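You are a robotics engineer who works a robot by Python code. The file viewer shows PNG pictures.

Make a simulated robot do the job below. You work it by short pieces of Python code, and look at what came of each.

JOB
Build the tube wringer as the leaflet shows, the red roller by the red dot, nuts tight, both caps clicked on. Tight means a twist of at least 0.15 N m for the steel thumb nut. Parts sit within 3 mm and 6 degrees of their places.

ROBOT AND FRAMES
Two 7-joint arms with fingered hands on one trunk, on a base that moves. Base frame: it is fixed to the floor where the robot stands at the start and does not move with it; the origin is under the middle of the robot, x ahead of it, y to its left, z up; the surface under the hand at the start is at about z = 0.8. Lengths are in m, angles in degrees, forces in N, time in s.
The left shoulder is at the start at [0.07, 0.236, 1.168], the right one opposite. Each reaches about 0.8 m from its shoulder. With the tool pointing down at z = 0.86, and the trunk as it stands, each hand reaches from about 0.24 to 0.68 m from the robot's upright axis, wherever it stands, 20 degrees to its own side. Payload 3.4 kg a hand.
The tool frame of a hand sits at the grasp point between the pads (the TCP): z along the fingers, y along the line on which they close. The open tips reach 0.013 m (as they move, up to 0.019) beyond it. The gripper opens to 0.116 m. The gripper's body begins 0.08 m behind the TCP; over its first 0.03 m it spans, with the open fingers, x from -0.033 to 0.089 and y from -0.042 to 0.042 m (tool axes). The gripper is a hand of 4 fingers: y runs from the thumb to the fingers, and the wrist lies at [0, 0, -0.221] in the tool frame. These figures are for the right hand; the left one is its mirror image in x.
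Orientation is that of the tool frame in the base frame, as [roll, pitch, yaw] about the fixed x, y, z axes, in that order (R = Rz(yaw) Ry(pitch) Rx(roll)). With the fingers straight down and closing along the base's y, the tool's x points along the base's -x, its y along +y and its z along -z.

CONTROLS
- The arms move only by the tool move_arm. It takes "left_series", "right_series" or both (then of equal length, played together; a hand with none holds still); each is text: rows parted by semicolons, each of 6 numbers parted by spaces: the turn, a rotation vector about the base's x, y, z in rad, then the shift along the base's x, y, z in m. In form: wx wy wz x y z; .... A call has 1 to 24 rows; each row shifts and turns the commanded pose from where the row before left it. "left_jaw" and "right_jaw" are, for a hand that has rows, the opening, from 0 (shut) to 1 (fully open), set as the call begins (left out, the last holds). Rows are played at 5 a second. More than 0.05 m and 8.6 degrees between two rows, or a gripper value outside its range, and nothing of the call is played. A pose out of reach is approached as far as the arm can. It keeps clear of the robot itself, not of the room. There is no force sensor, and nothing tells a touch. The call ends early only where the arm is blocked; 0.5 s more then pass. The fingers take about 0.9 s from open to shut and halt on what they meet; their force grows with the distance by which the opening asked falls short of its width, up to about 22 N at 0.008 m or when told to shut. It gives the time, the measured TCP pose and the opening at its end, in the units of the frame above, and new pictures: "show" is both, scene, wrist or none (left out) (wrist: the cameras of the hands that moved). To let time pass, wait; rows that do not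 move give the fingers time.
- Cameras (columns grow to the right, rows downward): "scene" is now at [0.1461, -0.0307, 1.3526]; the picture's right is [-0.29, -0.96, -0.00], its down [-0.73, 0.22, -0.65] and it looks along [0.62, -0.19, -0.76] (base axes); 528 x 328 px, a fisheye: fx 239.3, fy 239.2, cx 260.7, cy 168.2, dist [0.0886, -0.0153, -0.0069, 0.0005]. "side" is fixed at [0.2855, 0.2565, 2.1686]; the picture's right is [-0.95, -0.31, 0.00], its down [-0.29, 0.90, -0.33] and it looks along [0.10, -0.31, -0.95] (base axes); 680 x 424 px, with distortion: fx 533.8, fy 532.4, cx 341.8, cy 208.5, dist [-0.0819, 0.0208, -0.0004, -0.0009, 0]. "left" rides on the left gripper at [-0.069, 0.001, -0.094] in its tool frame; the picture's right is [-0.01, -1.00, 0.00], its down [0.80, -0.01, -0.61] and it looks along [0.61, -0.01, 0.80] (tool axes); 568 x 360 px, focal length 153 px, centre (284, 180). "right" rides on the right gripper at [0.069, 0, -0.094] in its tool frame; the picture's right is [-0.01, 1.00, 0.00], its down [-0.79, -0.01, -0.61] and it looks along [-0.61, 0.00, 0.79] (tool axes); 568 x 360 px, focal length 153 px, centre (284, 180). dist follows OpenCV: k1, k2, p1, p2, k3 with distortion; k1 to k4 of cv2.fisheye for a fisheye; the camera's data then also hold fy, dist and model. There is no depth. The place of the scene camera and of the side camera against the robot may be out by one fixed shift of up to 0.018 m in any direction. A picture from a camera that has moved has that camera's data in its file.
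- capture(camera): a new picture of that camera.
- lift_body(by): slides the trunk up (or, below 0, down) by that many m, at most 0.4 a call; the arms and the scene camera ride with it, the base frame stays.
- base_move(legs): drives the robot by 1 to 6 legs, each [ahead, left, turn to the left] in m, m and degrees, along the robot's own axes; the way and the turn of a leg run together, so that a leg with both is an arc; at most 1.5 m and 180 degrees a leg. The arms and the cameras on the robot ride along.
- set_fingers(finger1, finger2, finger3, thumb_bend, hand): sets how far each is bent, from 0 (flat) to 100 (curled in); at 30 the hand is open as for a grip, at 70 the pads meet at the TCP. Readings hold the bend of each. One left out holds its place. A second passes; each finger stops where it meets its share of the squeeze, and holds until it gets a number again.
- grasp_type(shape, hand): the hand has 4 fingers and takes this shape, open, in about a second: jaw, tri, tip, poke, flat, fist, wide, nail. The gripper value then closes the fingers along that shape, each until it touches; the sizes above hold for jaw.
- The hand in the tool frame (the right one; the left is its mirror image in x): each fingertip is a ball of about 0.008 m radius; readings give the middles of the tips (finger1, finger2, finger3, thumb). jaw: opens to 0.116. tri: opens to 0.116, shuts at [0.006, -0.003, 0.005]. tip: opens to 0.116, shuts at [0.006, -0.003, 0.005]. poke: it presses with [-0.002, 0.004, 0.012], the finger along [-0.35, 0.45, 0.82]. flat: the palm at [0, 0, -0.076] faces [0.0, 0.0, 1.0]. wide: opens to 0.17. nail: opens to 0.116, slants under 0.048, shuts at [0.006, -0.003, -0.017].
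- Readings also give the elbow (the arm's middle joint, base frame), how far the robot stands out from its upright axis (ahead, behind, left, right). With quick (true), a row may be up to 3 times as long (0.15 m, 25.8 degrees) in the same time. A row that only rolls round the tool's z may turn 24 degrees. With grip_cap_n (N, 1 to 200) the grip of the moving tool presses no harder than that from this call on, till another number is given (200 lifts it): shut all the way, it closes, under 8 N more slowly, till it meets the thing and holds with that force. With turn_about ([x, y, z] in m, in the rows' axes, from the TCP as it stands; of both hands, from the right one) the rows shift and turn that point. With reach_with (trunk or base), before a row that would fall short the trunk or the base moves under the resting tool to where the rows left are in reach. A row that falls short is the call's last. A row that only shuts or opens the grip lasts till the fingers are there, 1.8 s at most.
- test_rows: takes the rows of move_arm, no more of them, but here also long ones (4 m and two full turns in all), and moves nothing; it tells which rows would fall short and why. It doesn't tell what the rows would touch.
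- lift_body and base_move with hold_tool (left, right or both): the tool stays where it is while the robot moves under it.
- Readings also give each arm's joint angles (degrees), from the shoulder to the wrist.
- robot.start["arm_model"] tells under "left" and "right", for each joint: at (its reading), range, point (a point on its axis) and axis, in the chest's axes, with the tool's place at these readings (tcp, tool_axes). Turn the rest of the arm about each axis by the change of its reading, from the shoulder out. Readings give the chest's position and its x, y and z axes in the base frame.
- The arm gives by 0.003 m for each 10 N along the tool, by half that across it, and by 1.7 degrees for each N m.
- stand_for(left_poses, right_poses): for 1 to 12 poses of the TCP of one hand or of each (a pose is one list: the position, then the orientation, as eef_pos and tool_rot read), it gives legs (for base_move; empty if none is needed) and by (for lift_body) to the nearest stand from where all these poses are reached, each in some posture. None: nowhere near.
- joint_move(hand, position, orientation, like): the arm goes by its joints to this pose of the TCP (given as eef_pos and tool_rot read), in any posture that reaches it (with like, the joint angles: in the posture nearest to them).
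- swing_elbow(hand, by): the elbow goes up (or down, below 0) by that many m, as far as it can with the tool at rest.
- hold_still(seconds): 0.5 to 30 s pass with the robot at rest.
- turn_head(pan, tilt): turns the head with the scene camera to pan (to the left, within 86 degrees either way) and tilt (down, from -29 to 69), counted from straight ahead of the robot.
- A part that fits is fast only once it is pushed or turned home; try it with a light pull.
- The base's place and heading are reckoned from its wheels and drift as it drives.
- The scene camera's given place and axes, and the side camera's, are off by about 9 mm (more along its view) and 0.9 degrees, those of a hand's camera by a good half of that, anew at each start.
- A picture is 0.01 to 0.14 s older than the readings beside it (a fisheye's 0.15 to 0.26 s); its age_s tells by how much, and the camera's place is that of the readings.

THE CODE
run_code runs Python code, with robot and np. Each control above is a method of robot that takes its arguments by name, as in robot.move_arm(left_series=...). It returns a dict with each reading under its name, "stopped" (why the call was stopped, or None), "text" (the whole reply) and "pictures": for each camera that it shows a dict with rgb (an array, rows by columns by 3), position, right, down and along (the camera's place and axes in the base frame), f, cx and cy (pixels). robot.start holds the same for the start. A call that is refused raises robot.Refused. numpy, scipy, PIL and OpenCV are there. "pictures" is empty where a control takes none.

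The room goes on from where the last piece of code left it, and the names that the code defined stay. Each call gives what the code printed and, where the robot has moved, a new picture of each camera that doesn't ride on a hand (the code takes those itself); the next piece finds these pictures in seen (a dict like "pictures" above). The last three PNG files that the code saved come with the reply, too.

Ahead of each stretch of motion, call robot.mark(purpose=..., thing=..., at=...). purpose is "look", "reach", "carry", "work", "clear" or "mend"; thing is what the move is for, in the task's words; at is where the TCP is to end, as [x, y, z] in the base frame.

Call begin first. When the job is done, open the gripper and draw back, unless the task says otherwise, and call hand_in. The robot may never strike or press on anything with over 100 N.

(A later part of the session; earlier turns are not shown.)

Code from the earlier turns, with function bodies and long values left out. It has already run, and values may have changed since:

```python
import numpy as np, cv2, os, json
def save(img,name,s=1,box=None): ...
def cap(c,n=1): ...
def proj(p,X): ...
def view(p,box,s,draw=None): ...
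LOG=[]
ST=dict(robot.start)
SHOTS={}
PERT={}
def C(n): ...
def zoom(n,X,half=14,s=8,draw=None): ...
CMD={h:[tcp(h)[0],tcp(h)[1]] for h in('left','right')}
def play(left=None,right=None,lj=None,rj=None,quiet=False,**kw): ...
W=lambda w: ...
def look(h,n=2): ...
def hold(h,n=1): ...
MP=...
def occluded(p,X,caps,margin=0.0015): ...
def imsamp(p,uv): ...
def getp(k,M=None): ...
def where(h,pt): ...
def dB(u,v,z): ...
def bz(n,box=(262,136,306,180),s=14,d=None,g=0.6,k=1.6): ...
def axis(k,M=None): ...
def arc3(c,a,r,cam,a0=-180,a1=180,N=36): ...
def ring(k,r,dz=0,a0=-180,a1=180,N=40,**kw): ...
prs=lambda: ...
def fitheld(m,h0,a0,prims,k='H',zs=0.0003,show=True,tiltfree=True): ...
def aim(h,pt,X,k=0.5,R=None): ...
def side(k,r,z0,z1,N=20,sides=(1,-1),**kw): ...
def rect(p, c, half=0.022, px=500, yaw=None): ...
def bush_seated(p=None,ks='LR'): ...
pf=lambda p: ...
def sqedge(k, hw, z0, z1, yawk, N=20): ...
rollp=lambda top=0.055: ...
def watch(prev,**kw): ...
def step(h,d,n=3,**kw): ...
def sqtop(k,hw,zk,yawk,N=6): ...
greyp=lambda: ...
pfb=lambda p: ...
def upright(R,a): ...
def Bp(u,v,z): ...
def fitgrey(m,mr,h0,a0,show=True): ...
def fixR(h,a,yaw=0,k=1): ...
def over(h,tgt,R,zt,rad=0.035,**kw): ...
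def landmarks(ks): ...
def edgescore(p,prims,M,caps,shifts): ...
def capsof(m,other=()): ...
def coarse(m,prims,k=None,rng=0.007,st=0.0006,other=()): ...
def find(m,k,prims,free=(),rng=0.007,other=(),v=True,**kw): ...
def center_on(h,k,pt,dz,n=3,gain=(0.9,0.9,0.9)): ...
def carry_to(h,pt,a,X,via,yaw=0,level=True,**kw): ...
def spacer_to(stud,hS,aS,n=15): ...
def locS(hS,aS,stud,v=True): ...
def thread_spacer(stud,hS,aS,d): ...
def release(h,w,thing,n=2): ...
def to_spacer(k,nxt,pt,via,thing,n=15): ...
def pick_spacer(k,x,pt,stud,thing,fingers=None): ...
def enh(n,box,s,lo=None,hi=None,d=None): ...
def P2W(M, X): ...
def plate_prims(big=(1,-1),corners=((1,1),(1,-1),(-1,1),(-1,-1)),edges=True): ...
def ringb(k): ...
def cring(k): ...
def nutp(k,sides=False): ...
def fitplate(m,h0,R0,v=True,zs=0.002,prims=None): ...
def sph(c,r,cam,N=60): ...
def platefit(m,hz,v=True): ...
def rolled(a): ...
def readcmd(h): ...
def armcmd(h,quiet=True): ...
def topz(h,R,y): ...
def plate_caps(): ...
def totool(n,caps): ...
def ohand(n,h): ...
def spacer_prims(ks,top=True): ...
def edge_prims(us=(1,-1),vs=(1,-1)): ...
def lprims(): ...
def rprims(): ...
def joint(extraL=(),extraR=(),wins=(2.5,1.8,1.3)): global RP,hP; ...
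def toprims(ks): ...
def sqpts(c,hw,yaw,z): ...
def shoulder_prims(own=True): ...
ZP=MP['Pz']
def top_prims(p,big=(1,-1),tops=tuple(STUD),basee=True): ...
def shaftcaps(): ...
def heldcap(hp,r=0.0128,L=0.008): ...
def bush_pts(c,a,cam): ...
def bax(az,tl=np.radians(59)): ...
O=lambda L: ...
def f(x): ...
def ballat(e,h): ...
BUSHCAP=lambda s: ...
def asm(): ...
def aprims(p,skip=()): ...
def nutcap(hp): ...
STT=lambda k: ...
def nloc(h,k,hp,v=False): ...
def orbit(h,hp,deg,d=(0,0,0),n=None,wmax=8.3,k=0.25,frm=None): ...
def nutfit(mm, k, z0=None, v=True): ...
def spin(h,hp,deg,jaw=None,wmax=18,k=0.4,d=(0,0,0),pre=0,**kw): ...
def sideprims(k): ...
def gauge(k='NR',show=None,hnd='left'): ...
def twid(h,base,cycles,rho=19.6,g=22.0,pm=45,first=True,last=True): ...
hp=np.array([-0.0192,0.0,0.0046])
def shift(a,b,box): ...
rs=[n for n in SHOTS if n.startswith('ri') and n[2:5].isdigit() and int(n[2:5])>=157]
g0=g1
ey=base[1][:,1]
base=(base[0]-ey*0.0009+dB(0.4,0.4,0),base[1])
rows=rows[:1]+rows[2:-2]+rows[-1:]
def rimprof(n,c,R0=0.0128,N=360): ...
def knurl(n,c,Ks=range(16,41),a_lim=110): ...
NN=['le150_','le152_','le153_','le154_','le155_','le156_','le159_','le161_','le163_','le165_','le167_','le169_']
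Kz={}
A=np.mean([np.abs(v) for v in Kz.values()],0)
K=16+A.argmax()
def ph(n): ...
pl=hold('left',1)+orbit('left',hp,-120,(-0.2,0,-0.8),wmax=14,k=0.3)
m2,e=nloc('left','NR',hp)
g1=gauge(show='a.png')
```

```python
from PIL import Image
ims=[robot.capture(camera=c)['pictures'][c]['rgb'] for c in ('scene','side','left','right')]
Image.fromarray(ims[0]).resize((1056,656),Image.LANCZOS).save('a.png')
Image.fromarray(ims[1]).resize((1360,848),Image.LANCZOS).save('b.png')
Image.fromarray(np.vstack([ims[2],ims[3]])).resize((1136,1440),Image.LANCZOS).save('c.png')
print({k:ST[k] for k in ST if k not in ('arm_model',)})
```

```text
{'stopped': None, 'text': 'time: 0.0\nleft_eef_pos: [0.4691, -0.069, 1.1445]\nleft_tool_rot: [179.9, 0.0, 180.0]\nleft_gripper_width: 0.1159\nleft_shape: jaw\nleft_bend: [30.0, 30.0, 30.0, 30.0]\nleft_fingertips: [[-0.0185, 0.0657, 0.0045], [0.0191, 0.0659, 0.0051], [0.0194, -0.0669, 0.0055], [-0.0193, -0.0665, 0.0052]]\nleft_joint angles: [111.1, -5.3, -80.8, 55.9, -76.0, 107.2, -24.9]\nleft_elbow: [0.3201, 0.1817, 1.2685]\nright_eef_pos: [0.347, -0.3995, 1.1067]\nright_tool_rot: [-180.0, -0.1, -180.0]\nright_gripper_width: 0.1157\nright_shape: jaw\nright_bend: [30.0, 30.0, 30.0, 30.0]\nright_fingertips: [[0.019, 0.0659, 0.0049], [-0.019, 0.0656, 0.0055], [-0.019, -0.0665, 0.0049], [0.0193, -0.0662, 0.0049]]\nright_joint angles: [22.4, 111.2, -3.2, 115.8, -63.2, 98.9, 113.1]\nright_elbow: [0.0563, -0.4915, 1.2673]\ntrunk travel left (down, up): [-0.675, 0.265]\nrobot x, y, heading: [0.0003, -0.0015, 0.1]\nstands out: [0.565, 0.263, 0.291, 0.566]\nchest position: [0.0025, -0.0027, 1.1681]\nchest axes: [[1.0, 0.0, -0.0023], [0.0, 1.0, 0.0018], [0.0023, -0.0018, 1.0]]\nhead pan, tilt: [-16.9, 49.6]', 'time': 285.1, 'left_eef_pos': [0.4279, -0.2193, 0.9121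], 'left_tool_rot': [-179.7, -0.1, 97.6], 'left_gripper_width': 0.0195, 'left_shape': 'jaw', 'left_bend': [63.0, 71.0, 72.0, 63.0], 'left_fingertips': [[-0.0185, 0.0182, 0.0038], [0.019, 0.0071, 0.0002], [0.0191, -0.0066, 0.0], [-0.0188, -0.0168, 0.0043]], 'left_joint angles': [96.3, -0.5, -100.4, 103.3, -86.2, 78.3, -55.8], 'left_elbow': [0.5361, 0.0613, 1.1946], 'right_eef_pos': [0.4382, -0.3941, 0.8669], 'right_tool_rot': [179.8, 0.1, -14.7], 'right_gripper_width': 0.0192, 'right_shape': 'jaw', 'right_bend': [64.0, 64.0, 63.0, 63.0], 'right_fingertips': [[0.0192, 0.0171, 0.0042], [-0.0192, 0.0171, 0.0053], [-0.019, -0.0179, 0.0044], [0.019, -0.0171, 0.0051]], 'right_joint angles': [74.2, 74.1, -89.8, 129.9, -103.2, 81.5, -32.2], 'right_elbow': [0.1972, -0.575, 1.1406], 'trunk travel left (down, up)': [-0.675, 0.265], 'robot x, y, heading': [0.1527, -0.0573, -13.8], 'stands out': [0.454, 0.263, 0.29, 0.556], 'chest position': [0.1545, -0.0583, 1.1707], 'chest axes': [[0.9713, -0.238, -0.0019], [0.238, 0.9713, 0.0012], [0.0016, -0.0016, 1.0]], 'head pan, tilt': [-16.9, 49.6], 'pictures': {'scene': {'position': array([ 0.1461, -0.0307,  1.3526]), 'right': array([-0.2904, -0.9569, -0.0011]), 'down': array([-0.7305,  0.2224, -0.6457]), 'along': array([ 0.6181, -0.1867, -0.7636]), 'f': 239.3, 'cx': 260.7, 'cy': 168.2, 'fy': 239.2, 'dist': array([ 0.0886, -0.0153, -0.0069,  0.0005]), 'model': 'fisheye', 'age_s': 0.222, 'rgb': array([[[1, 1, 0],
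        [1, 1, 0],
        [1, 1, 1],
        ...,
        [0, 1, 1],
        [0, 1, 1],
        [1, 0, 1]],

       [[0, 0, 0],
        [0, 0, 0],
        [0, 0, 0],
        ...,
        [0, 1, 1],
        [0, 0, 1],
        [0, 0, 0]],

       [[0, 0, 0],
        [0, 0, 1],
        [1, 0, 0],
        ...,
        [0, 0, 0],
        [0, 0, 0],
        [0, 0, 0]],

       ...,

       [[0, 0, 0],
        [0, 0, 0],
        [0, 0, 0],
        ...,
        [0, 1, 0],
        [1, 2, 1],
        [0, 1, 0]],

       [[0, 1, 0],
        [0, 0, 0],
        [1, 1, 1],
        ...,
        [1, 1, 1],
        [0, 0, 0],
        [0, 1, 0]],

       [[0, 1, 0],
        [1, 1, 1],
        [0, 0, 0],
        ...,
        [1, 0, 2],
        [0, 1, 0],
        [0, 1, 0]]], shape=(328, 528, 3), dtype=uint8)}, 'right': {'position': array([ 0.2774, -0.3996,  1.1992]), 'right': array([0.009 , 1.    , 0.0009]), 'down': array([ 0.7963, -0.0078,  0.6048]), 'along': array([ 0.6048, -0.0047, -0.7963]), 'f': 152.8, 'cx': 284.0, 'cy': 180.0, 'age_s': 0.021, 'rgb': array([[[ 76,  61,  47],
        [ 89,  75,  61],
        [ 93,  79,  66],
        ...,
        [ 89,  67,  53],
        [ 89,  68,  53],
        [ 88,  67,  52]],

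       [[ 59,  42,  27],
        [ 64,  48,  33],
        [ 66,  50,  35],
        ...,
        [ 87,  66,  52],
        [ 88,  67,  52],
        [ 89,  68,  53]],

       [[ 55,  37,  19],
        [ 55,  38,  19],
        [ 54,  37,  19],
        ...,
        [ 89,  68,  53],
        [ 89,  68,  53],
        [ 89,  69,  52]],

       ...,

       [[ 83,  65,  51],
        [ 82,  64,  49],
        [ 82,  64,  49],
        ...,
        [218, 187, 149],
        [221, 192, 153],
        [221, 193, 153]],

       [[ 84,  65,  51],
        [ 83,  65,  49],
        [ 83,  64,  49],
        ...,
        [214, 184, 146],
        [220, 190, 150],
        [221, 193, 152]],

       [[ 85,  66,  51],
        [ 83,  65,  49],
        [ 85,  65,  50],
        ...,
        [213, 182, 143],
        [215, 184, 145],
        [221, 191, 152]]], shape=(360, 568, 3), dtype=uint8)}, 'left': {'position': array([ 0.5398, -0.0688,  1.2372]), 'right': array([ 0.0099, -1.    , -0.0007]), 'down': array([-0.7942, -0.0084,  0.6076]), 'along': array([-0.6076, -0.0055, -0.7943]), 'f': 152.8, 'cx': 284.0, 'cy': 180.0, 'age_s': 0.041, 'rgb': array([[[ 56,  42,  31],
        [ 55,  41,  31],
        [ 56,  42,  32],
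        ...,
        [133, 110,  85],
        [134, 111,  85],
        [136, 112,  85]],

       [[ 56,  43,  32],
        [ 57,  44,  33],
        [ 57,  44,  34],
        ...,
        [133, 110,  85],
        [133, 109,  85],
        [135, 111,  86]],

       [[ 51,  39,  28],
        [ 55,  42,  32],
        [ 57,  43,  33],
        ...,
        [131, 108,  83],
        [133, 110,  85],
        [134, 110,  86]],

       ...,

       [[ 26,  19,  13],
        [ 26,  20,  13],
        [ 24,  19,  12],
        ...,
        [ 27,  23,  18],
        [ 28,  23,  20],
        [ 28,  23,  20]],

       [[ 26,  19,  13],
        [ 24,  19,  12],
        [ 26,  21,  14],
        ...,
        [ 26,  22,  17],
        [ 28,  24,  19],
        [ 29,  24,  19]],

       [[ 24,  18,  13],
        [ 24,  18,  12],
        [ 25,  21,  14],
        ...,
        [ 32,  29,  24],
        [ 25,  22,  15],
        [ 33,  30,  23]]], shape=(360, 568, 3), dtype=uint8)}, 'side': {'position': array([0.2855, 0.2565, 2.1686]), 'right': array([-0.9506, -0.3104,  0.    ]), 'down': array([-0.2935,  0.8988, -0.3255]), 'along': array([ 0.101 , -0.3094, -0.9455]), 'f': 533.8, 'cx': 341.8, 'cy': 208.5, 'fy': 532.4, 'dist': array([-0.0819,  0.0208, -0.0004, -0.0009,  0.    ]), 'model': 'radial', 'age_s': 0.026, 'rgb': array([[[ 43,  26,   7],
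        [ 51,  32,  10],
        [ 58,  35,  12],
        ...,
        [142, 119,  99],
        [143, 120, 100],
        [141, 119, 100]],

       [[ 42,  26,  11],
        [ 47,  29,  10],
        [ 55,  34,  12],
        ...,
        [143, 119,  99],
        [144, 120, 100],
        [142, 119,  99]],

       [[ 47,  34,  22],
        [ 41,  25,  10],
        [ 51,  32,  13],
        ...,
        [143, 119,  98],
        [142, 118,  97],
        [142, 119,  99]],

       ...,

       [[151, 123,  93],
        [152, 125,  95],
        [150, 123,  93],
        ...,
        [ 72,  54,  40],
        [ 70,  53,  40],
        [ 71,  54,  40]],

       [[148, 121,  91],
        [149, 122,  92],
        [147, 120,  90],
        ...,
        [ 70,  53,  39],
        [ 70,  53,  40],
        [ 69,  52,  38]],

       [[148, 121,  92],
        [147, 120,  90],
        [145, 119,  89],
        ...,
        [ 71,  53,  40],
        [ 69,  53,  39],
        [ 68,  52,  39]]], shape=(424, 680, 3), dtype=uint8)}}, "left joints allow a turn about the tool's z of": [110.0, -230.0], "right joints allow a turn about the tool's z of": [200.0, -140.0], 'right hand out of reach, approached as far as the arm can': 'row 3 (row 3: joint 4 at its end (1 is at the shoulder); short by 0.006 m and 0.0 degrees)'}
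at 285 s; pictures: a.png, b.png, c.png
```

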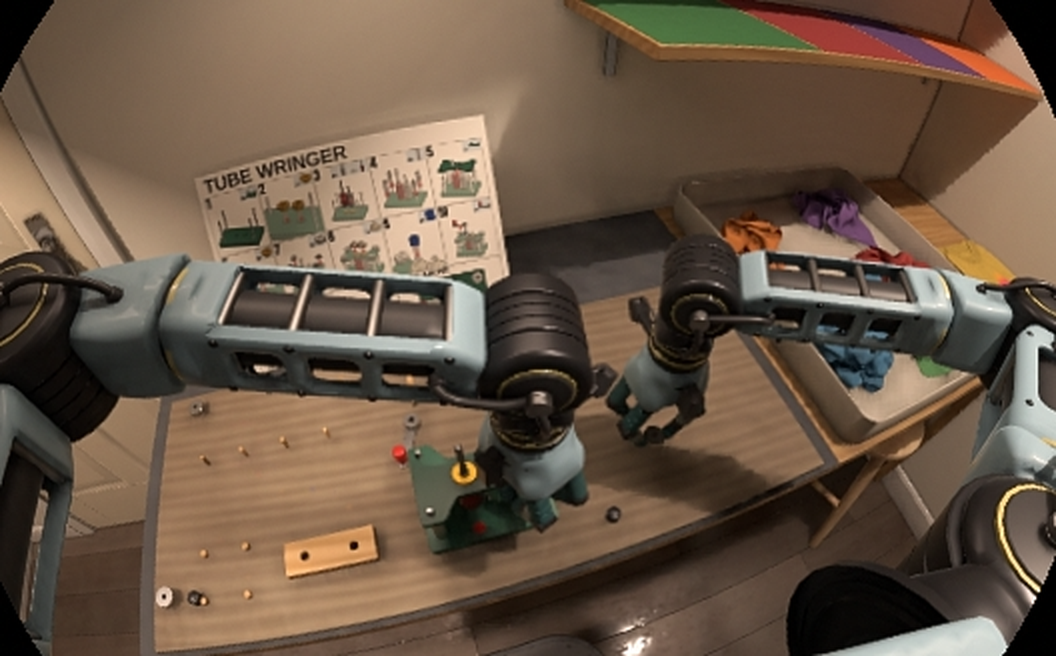

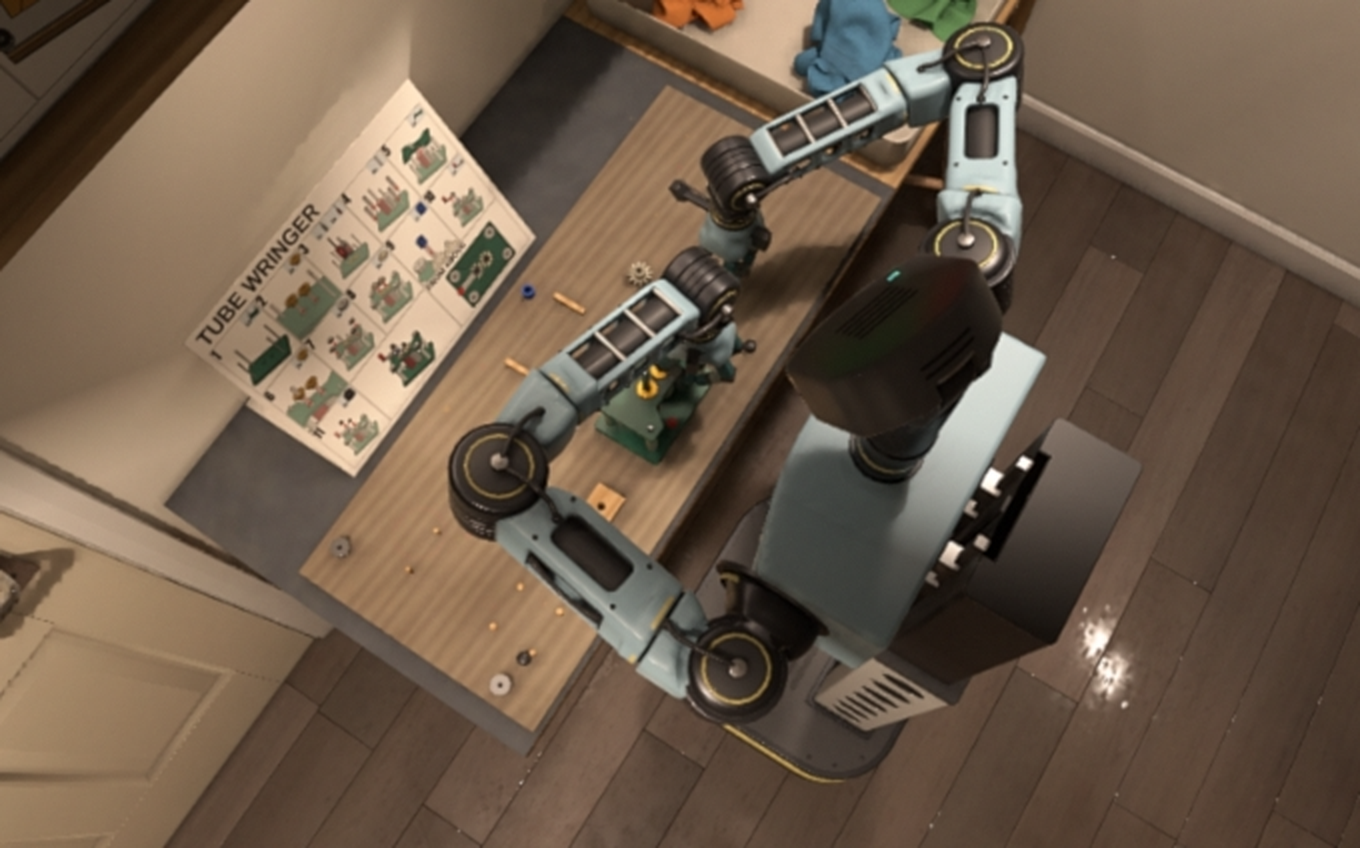

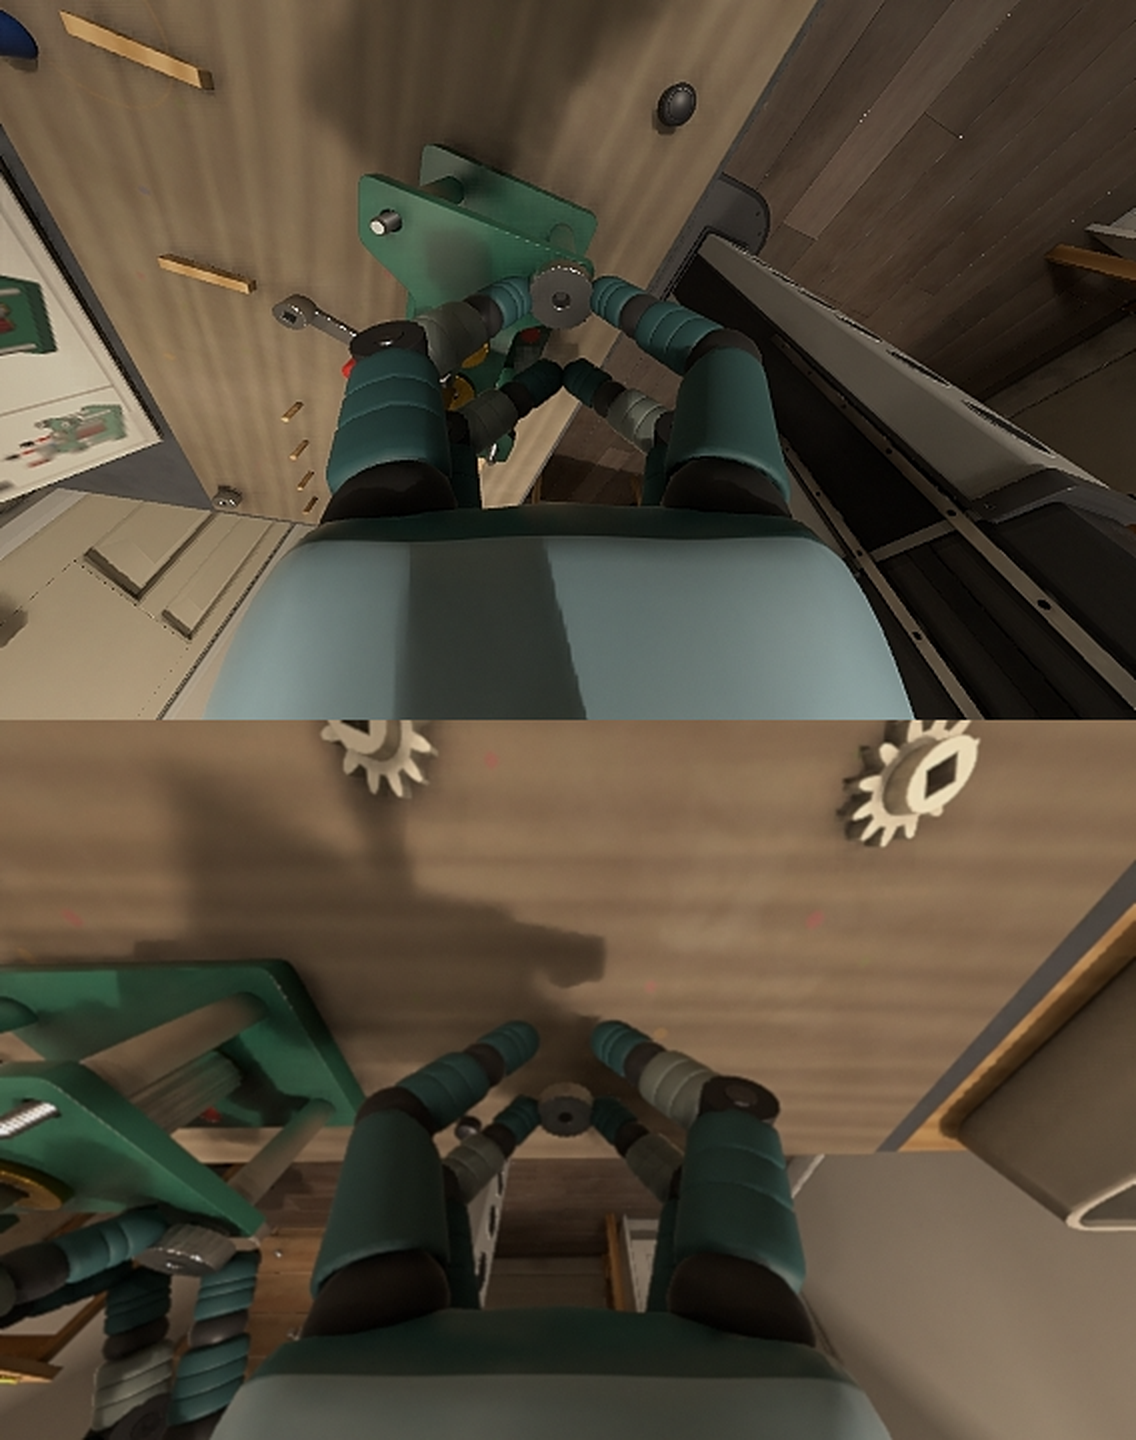

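```python
m2,e=nloc('left','NR',hp); nutfit(m2,'NR'); gauge(); print('ball over plate %.2f'%((where('left',hp)[2]-ZP)*1000))
def strokeL(k,deg,e,dz=0.0,lift=0.6,gg=True,wo=0.038,wc=0.016):
    play(left=hold('left',1)+orbit('left',hp,deg,(-0.5*e[0],-0.5*e[1],lift+dz),wmax=19,k=0.5),lj=W(wo),quick=True,quiet=True)
    r=play(left=hold('left',1)+orbit('left',hp,-deg,(0,0,-lift),wmax=14,k=0.3),lj=W(wc),quick=True)
    m2,e=nloc('left',k,hp); nutfit(m2,k)
    if gg: gauge(k)
    print('ball over plate %.2f'%((where('left',hp)[2]-ZP)*1000),'phase',ph(m2),'tips',np.round(np.array(ST['left_fingertips'])[[0,3]]*1000,1).tolist())
    return m2,e
robot.mark(purpose='work',thing='thumb nut',at=CMD['left'][0].tolist())
for i in range(3):
    m2,e=strokeL('NR',230,e)
gauge(show='a.png')
save(zoom(m2,getp('H'),45,10),'b.png')
```

```text
le173_ score 161 true-cmd [-0.18 -0.38  1.04]
nut rel stud [0.05 0.27 0.78] yaw -68.0
nut top over plate 13.73 rel stud [-0.07  0.34] in tool [-19.09  -0.09   2.37]
gauge top 15.11 19
ball over plate 11.50
["left joints allow a turn about the tool's z of: [340.0, -10.0]"]
["left joints allow a turn about the tool's z of: [110.0, -230.0]"]
left t=295.0 [ 0.4278 -0.2201  0.9107] yaw -82.7 err mm [-0.1 -0.6 -2. ] deg [-0.1  0.1 -0.3] w 0.0208 q [97, -1, -101, 103, -86, 78, -56] chest z 1.1658
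le175_ score 130 true-cmd [ 0.94 -0.38 -0.22]
nut rel stud [ 1.03  0.37 -0.47] yaw -68.3
nut top over plate 13.48 rel stud [0.15 0.21] in tool [-19.04  -0.89   1.38]
gauge top 14.60 20
ball over plate 10.26 phase (np.float64(7.6), 51) tips [[-18.5, 17.7, 2.9], [-18.8, -16.8, 3.5]]
["left joints allow a turn about the tool's z of: [340.0, -10.0]"]
["left joints allow a turn about the tool's z of: [110.0, -230.0]"]
left t=304.6 [ 0.4267 -0.2197  0.9126] yaw -82.6 err mm [-0.6 -0.1 -0.1] deg [-0.   0.  -0.2] w 0.0206 q [98, -1, -101, 104, -85, 78, -56] chest z 1.1649
le177_ score 142 true-cmd [ 1.29  0.29 -0.44]
nut rel stud [ 0.71  0.94 -0.72] yaw -68.2
nut top over plate 12.05 rel stud [0.22 0.24] in tool [-19.67  -0.72   2.56]
gauge top 13.73 17
ball over plate 10.01 phase (np.float64(10.2), 60) tips [[-18.6, 16.7, 3.7], [-17.4, -16.5, 3.3]]
["left joints allow a turn about the tool's z of: [340.0, -10.0]"]
["left joints allow a turn about the tool's z of: [110.0, -230.0]"]
left t=314.3 [ 0.428  -0.2211  0.9129] yaw -81.9 err mm [ 1.1 -1.2  0.2] deg [0.1 0.  0.5] w 0.0183 q [96, -1, -101, 103, -86, 78, -55] chest z 1.1704
le179_ score 110 true-cmd [1.8  0.34 0.6 ]
nut rel stud [1.05 0.74 0.26] yaw -67.6
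nut top over plate 13.44 rel stud [0.03 0.2 ] in tool [-19.31  -1.15   2.14]
gauge top 12.89 18
ball over plate 10.98 phase (np.float64(13.6), 53) tips [[-19.4, 17.8, 4.0], [-18.9, -17.9, 3.9]]
gauge top 12.89 18
at 314 s; pictures: scene, side, a.png, b.png
```

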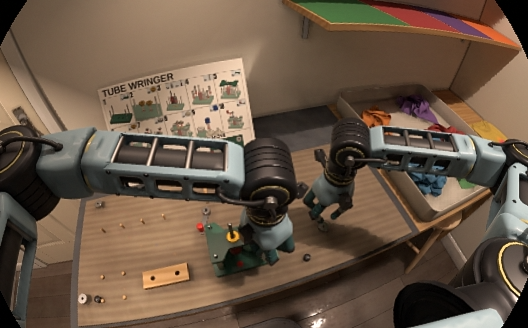

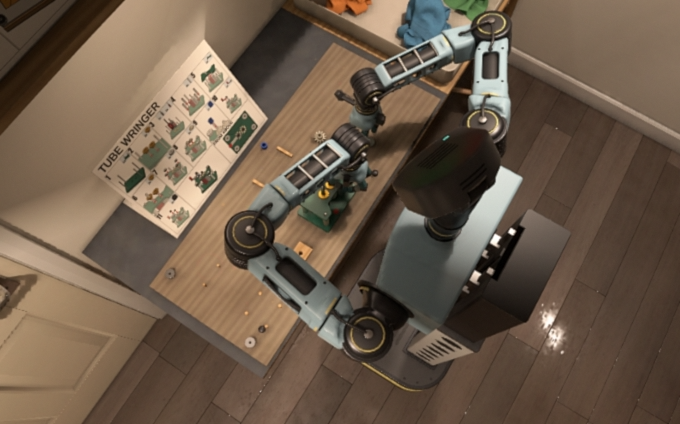

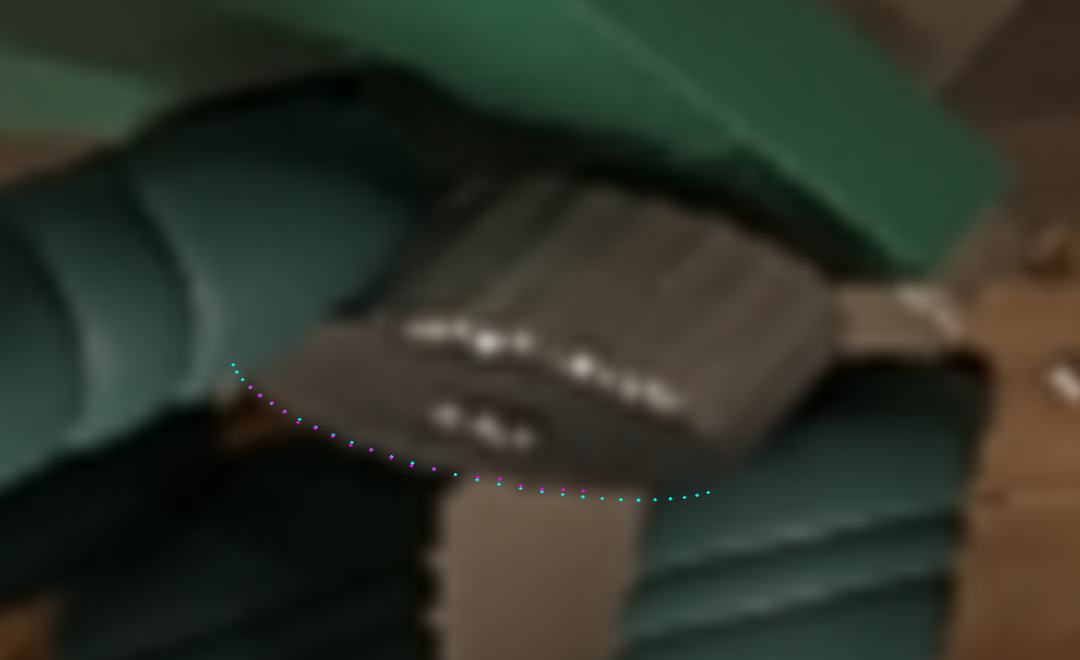

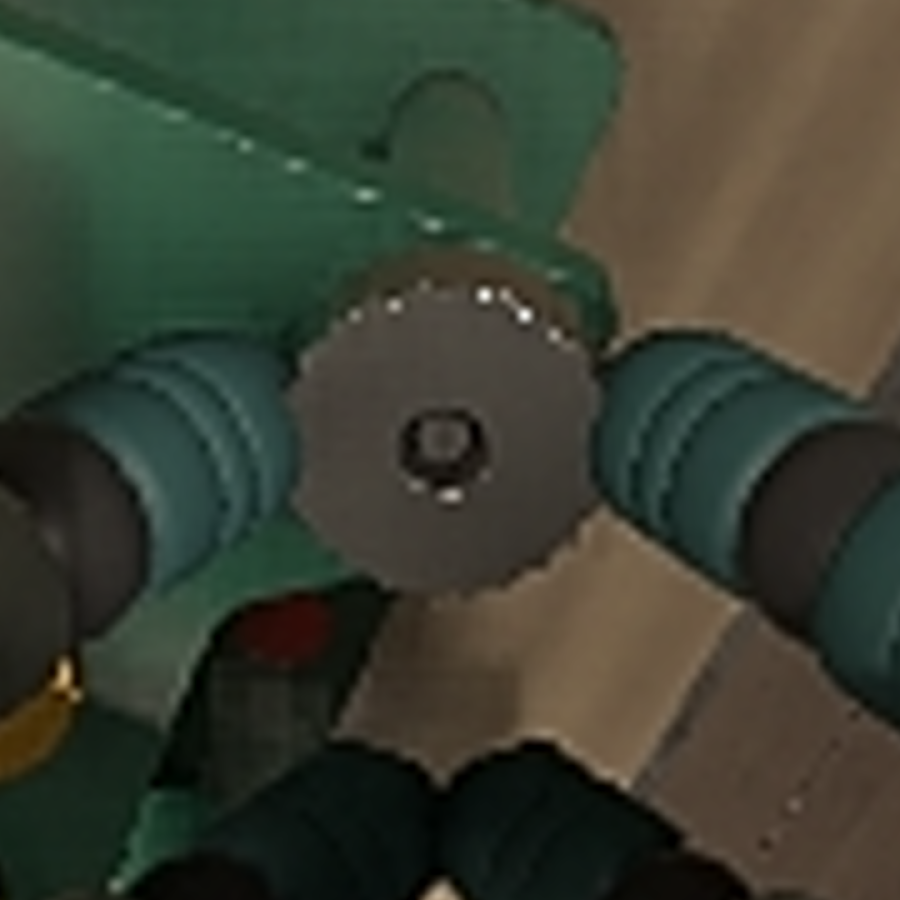

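```python
def strokeL(k,deg,e=(0,0),dz=0.0,lift=0.6,gg=True,wo=0.038,wc=0.016):
    play(left=hold('left',1)+orbit('left',hp,deg,(-0.5*e[0],-0.5*e[1],lift+dz),wmax=19,k=0.5),lj=W(wo),quick=True,quiet=True)
    r=play(left=hold('left',1)+orbit('left',hp,-deg,(0,0,-lift),wmax=14,k=0.3),lj=W(wc),quick=True)
    m2,e=nloc('left',k,hp); nutfit(m2,k)
    if gg: gauge(k)
    print('ball over plate %.2f'%((where('left',hp)[2]-ZP)*1000),'phase',ph(m2),'tips',np.round(np.array(ST['left_fingertips'])[[0,3]]*1000,1).tolist(),'base',)
    return m2,e
for i in range(3):
    m2,e=strokeL('NR',230)
gauge(show='a.png')
save(zoom(m2,getp('H'),45,10),'b.png')
```

```text
["left joints allow a turn about the tool's z of: [340.0, -10.0]"]
["left joints allow a turn about the tool's z of: [110.0, -230.0]"]
left t=324.4 [ 0.4271 -0.2211  0.912 ] yaw -82.4 err mm [ 0.2 -1.2 -0.7] deg [-0.1 -0.   0. ] w 0.0152 q [96, -1, -101, 103, -86, 78, -55] chest z 1.1693
le182_ score 46 true-cmd [-1.4  -2.09  2.99]
nut rel stud [-1.6  -2.48  2.72] yaw -68.1
nut top over plate 8.32 rel stud [0.13 0.03] in tool [-17.51   2.55   9.72]
gauge top 14.18 14
ball over plate 13.44 phase (np.float64(1.2), 77) tips [[-18.7, 14.6, 4.8], [-18.1, -16.3, 4.9]] base
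["left joints allow a turn about the tool's z of: [340.0, -10.0]"]
["left joints allow a turn about the tool's z of: [110.0, -230.0]"]
left t=333.9 [ 0.4278 -0.2222  0.9123] yaw -81.9 err mm [ 0.9 -2.3 -0.4] deg [-0.   0.2  0.5] w 0.0169 q [96, -1, -100, 103, -87, 78, -56] chest z 1.1715
le184_ score 21 true-cmd [ 1.43 -1.55  2.  ]
nut rel stud [ 1.1  -1.22  1.71] yaw -67.7
nut top over plate 5.48 rel stud [-0.02 -0.02] in tool [-17.67  -0.56  11.56]
gauge top 12.13 10
ball over plate 12.44 phase (np.float64(7.6), 90) tips [[-19.0, 17.2, 6.1], [-18.5, -15.8, 5.6]] base
["left joints allow a turn about the tool's z of: [340.0, -10.0]"]
["left joints allow a turn about the tool's z of: [110.0, -230.0]"]
left t=343.8 [ 0.4269 -0.2229  0.9126] yaw -82.5 err mm [ 0.  -3.  -0.1] deg [-0.3  0.1 -0.1] w 0.0141 q [96, -1, -100, 103, -86, 79, -56] chest z 1.1664
le186_ score 16 true-cmd [ 3.12 -4.08 -0.46]
nut rel stud [ 3.2  -3.34 -0.64] yaw -68.3
nut top over plate 11.68 rel stud [-0.03  0.01] in tool [-14.9   -1.76   2.98]
gauge top 12.35 4
ball over plate 10.08 phase (np.float64(13.4), 20) tips [[-19.1, 11.8, 2.7], [-19.6, -16.0, 4.4]] base
gauge top 12.45 3
at 344 s; pictures: scene, side, a.png, b.png
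```

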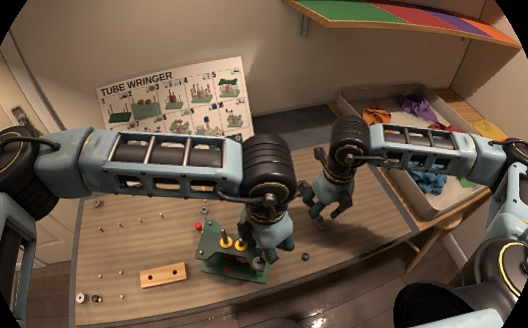

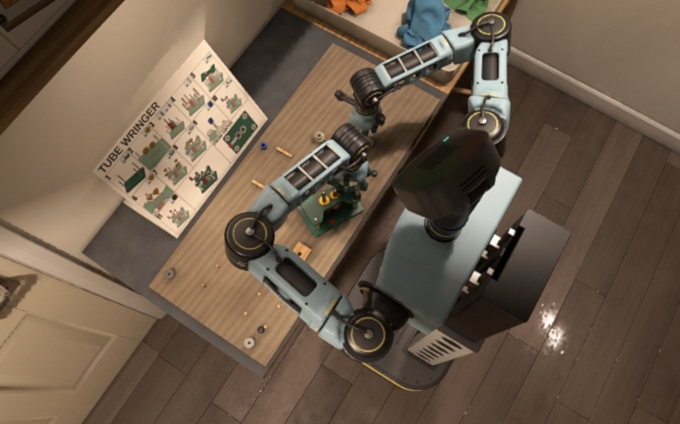

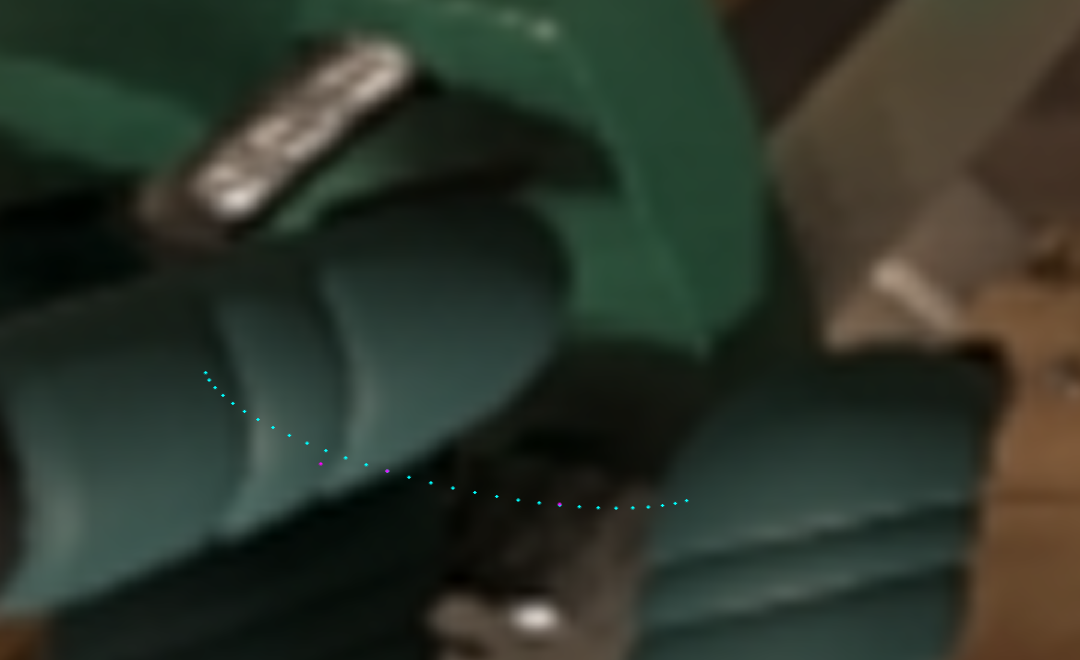

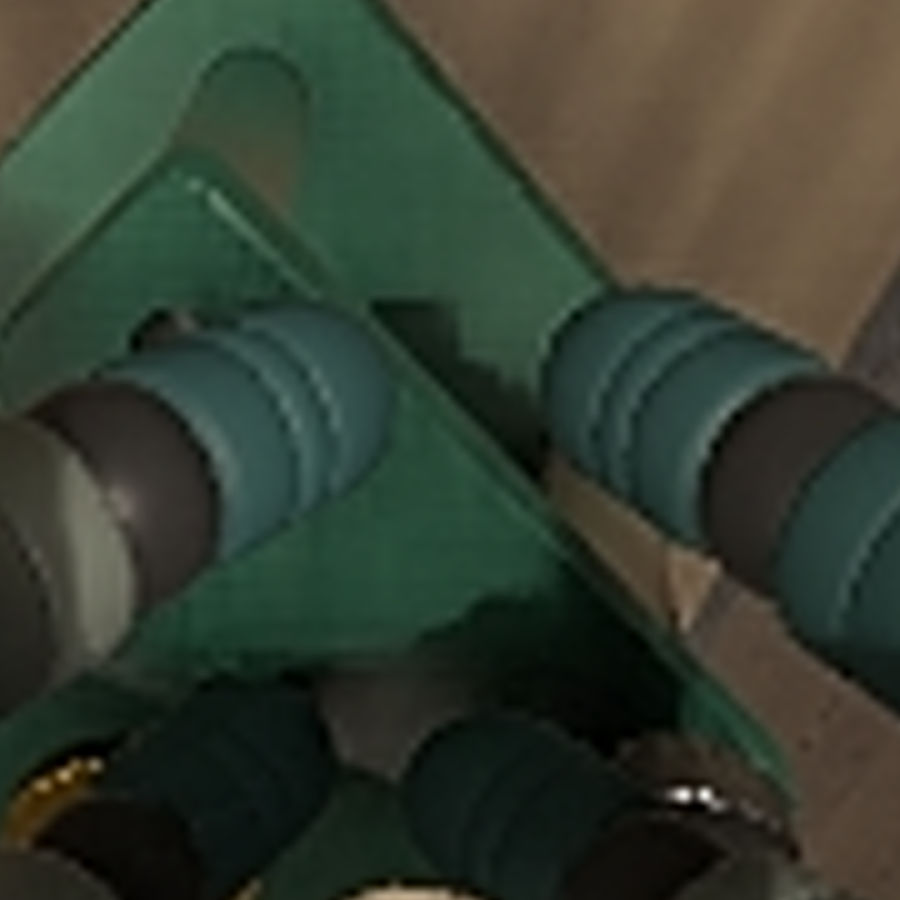

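```python
ims={c:cap(c,4) for c in ('scene','side','left','right')}
save(view(ims['scene'],(170,190,330,300),7),'a.png')
save(view(ims['side'],(270,140,400,260),8),'b.png')
Image.fromarray(np.vstack([ims['left']['rgb'],ims['right']['rgb']]).astype(np.uint8)).resize((1136,1440),Image.LANCZOS).save('c.png')
print([k for k in SHOTS][-14:])
```

```text
['le175_', 'ri176_', 'le177_', 'ri178_', 'le179_', 'ri180_', 'ri181_', 'le182_', 'ri183_', 'le184_', 'ri185_', 'le186_', 'ri187_', 'ri188_']
at 344 s; pictures: a.png, b.png, c.png
```

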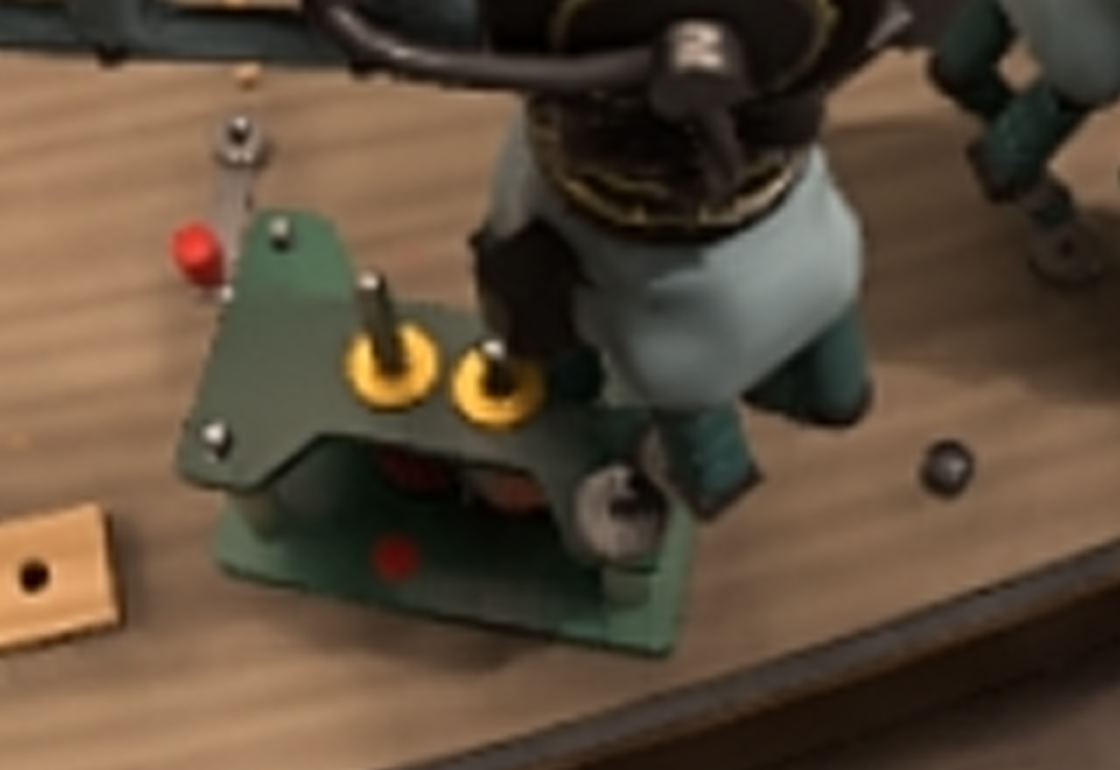

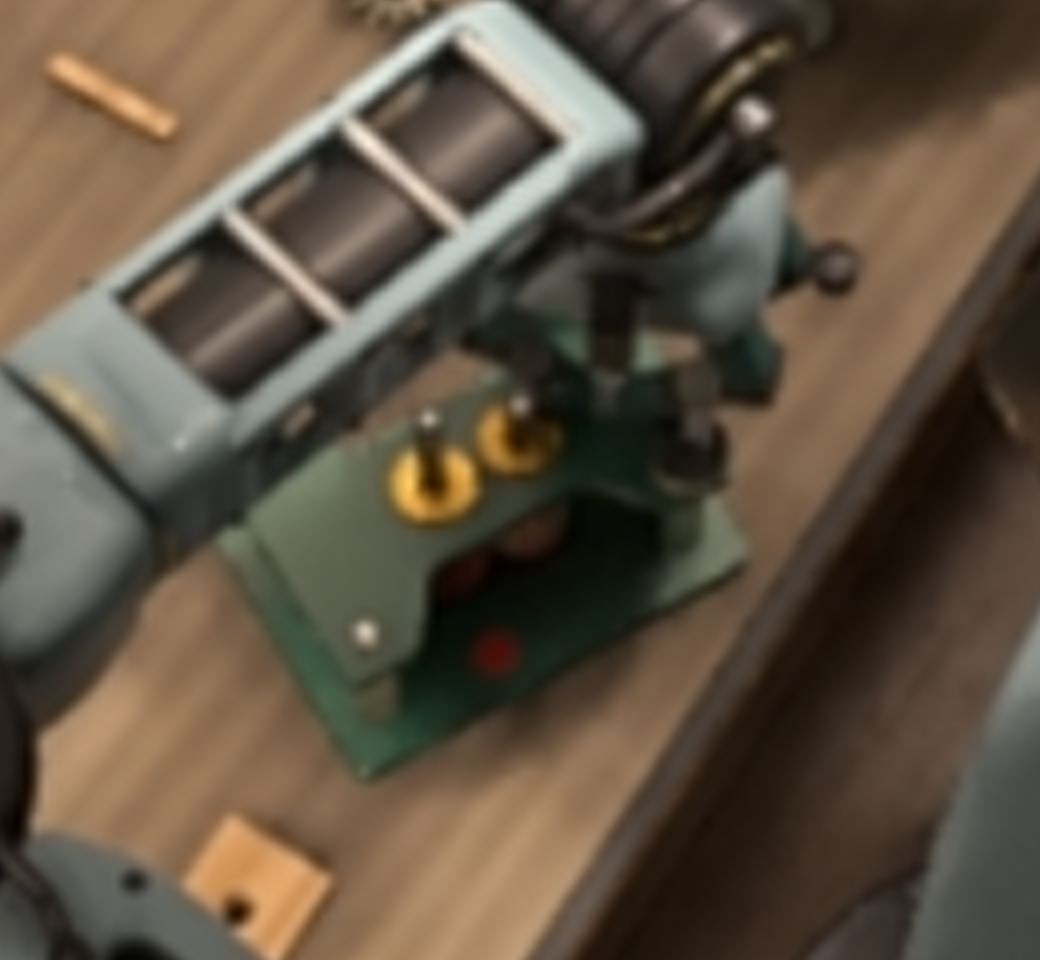

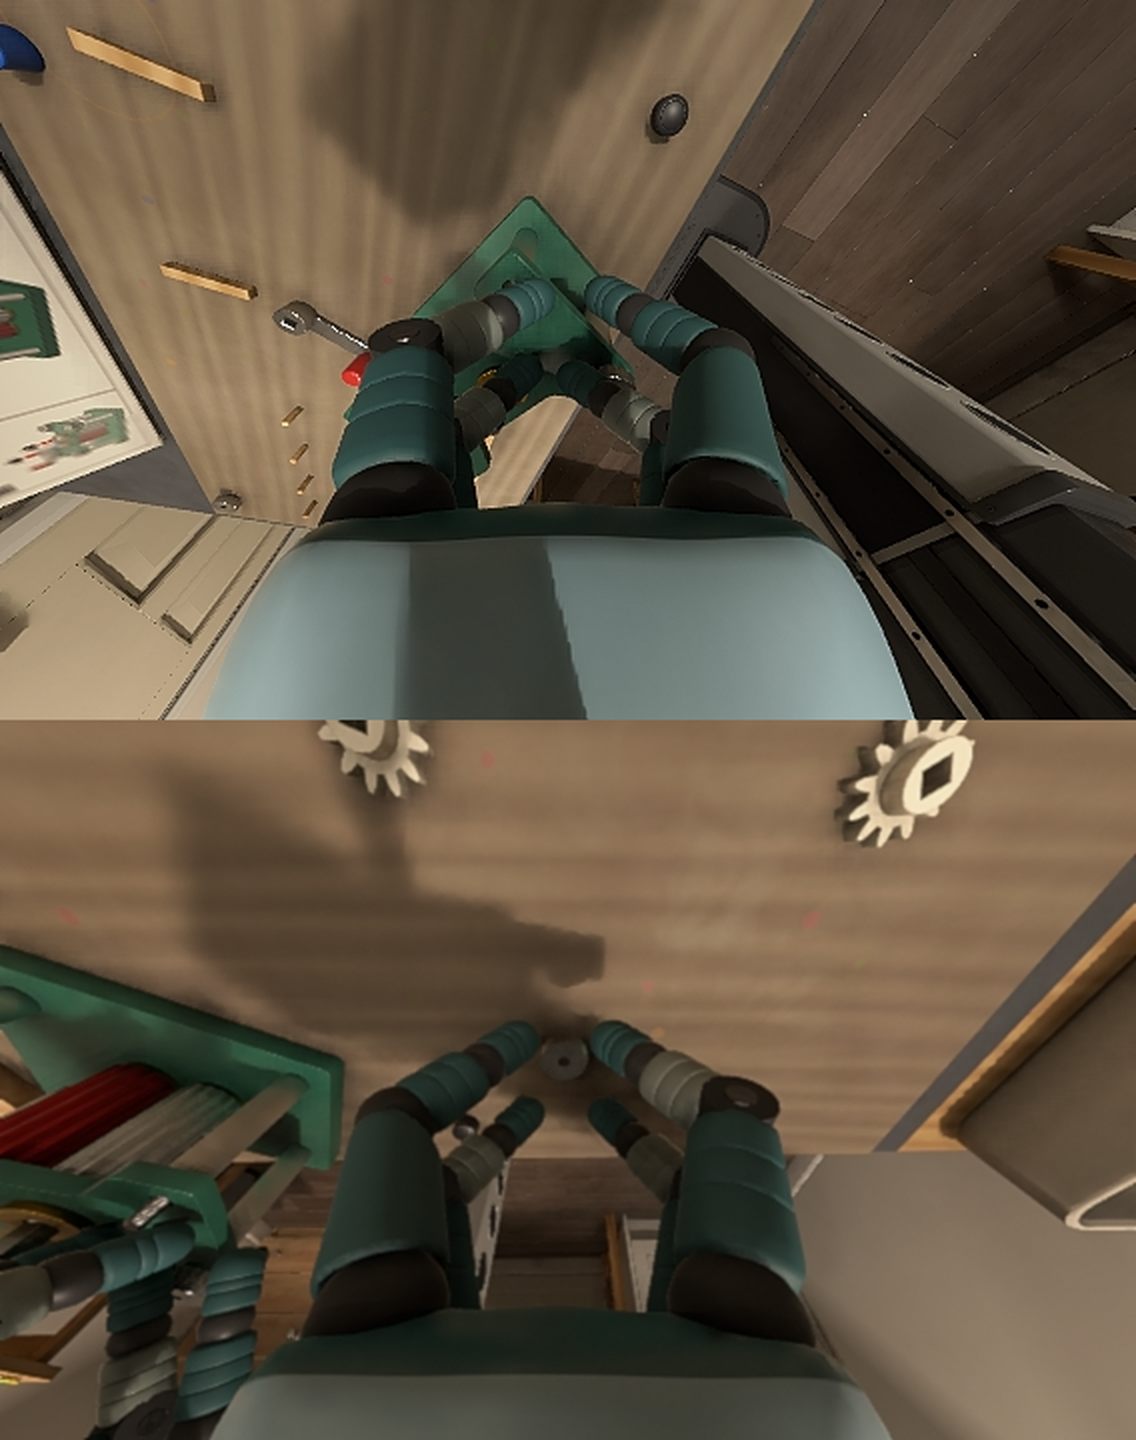

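```python
names=['ri176_','ri178_','ri181_','ri183_','ri185_','ri187_']
T=[view(SHOTS[n],(0,90,350,330),1.8) for n in names]
save(np.vstack([np.hstack(T[:2]),np.hstack(T[2:4]),np.hstack(T[4:])]),'a.png')
names=['le175_','le177_','le179_','le182_','le184_','le186_']
T=[view(SHOTS[n],(150,50,400,260),2.2) for n in names]
save(np.vstack([np.hstack(T[:2]),np.hstack(T[2:4]),np.hstack(T[4:])]),'b.png')
for n in ['ri176_','ri178_','ri181_','ri183_','ri185_','ri187_']:
    s=SHOTS[n]['st']; print(n,s['time'],s['right_eef_pos'],s['right_fingertips'],s['right_gripper_width'])
for a,t in LOG[-6:]:
    print({k:(v if not isinstance(v,str) else len(v.split(';'))) for k,v in a.items()}); print([l for l in t.split('\n') if l.startswith(('time','left_eef','left_fingertips','left_bend','left_gripper','right_fingertips','right_eef'))])
```

```text
ri176_ 295.0 [0.4383, -0.394, 0.867] [[0.0192, 0.0171, 0.0042], [-0.0189, 0.017, 0.0034], [-0.0192, -0.0167, 0.0043], [0.019, -0.0171, 0.0051]] 0.0193
ri178_ 304.6 [0.4386, -0.3941, 0.8669] [[0.0192, 0.0171, 0.0042], [-0.0189, 0.017, 0.0034], [-0.0192, -0.0167, 0.0043], [0.019, -0.0171, 0.0051]] 0.0193
ri181_ 314.3 [0.4385, -0.394, 0.8669] [[0.0192, 0.0171, 0.0042], [-0.0189, 0.017, 0.0034], [-0.0192, -0.0167, 0.0043], [0.019, -0.0171, 0.0051]] 0.0193
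ri183_ 324.4 [0.4383, -0.3946, 0.8668] [[0.0192, 0.0171, 0.0042], [-0.0189, 0.017, 0.0034], [-0.0192, -0.0167, 0.0043], [0.019, -0.0171, 0.0051]] 0.0193
ri185_ 333.9 [0.4395, -0.3935, 0.8687] [[0.0192, 0.0171, 0.0042], [-0.0189, 0.017, 0.0034], [-0.0192, -0.0167, 0.0043], [0.019, -0.0171, 0.0051]] 0.0193
ri187_ 343.8 [0.4392, -0.3918, 0.8672] [[0.0192, 0.0171, 0.0042], [-0.0189, 0.017, 0.0034], [-0.0192, -0.0167, 0.0043], [0.019, -0.0171, 0.0051]] 0.0193
{'quick': True, 'left_series': 17, 'left_jaw': 0.3275862068965517}
['time: 318.9', 'left_eef_pos: [0.4458, -0.2525, 0.9113]', 'left_gripper_width: 0.0388', 'left_bend: [57.0, 57.0, 57.0, 57.0]', 'left_fingertips: [[-0.0193, 0.0278, 0.004], [0.0188, 0.0277, 0.0037], [0.0192, -0.0268, 0.0041], [-0.0172, -0.027, 0.0044]]', 'right_eef_pos: [0.4383, -0.3943, 0.8668]', 'right_fingertips: [[0.0192, 0.0171, 0.0042], [-0.0189, 0.017, 0.0034], [-0.0192, -0.0167, 0.0043], [0.019, -0.0171, 0.0051]]']
{'quick': True, 'left_series': 20, 'left_jaw': 0.13793103448275862}
['time: 324.4', 'left_eef_pos: [0.4271, -0.2211, 0.912]', 'left_gripper_width: 0.0152', 'left_bend: [66.0, 65.0, 64.0, 65.0]', 'left_fingertips: [[-0.0187, 0.0146, 0.0048], [0.0183, 0.0155, 0.0054], [0.0189, -0.0161, 0.0053], [-0.0181, -0.0163, 0.0049]]', 'right_eef_pos: [0.4383, -0.3946, 0.8668]', 'right_fingertips: [[0.0192, 0.0171, 0.0042], [-0.0189, 0.017, 0.0034], [-0.0192, -0.0167, 0.0043], [0.019, -0.0171, 0.0051]]']
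{'quick': True, 'left_series': 17, 'left_jaw': 0.3275862068965517}
['time: 328.9', 'left_eef_pos: [0.4454, -0.2515, 0.9123]', 'left_gripper_width: 0.038', 'left_bend: [57.0, 57.0, 57.0, 57.0]', 'left_fingertips: [[-0.0194, 0.0283, 0.004], [0.0191, 0.0265, 0.0049], [0.019, -0.0265, 0.0039], [-0.0178, -0.0273, 0.0047]]', 'right_eef_pos: [0.4384, -0.3943, 0.8669]', 'right_fingertips: [[0.0192, 0.0171, 0.0042], [-0.0189, 0.017, 0.0034], [-0.0192, -0.0167, 0.0043], [0.019, -0.0171, 0.0051]]']
{'quick': True, 'left_series': 20, 'left_jaw': 0.13793103448275862}
['time: 333.9', 'left_eef_pos: [0.4278, -0.2222, 0.9123]', 'left_gripper_width: 0.0169', 'left_bend: [64.0, 60.0, 65.0, 65.0]', 'left_fingertips: [[-0.019, 0.0172, 0.0061], [0.0196, 0.0218, 0.0053], [0.0193, -0.0155, 0.0042], [-0.0185, -0.0158, 0.0056]]', 'right_eef_pos: [0.4395, -0.3935, 0.8687]', 'right_fingertips: [[0.0192, 0.0171, 0.0042], [-0.0189, 0.017, 0.0034], [-0.0192, -0.0167, 0.0043], [0.019, -0.0171, 0.0051]]']
{'quick': True, 'left_series': 17, 'left_jaw': 0.3275862068965517}
['time: 338.3', 'left_eef_pos: [0.4452, -0.2513, 0.9114]', 'left_gripper_width: 0.0387', 'left_bend: [57.0, 57.0, 57.0, 56.0]', 'left_fingertips: [[-0.0189, 0.0272, 0.0057], [0.0187, 0.0268, 0.0036], [0.0194, -0.0266, 0.0045], [-0.019, -0.0269, 0.004]]', 'right_eef_pos: [0.4399, -0.3947, 0.8679]', 'right_fingertips: [[0.0192, 0.0171, 0.0042], [-0.0189, 0.017, 0.0034], [-0.0192, -0.0167, 0.0043], [0.019, -0.0171, 0.0051]]']
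{'quick': True, 'left_series': 20, 'left_jaw': 0.13793103448275862}
['time: 343.8', 'left_eef_pos: [0.4269, -0.2229, 0.9126]', 'left_gripper_width: 0.0141', 'left_bend: [69.0, 64.0, 72.0, 65.0]', 'left_fingertips: [[-0.0191, 0.0118, 0.0027], [0.0189, 0.0158, 0.006], [0.0188, -0.0054, 0.0013], [-0.0196, -0.016, 0.0044]]', 'right_eef_pos: [0.4392, -0.3918, 0.8672]', 'right_fingertips: [[0.0192, 0.0171, 0.0042], [-0.0189, 0.017, 0.0034], [-0.0192, -0.0167, 0.0043], [0.019, -0.0171, 0.0051]]']
at 344 s; pictures: a.png, b.png
```

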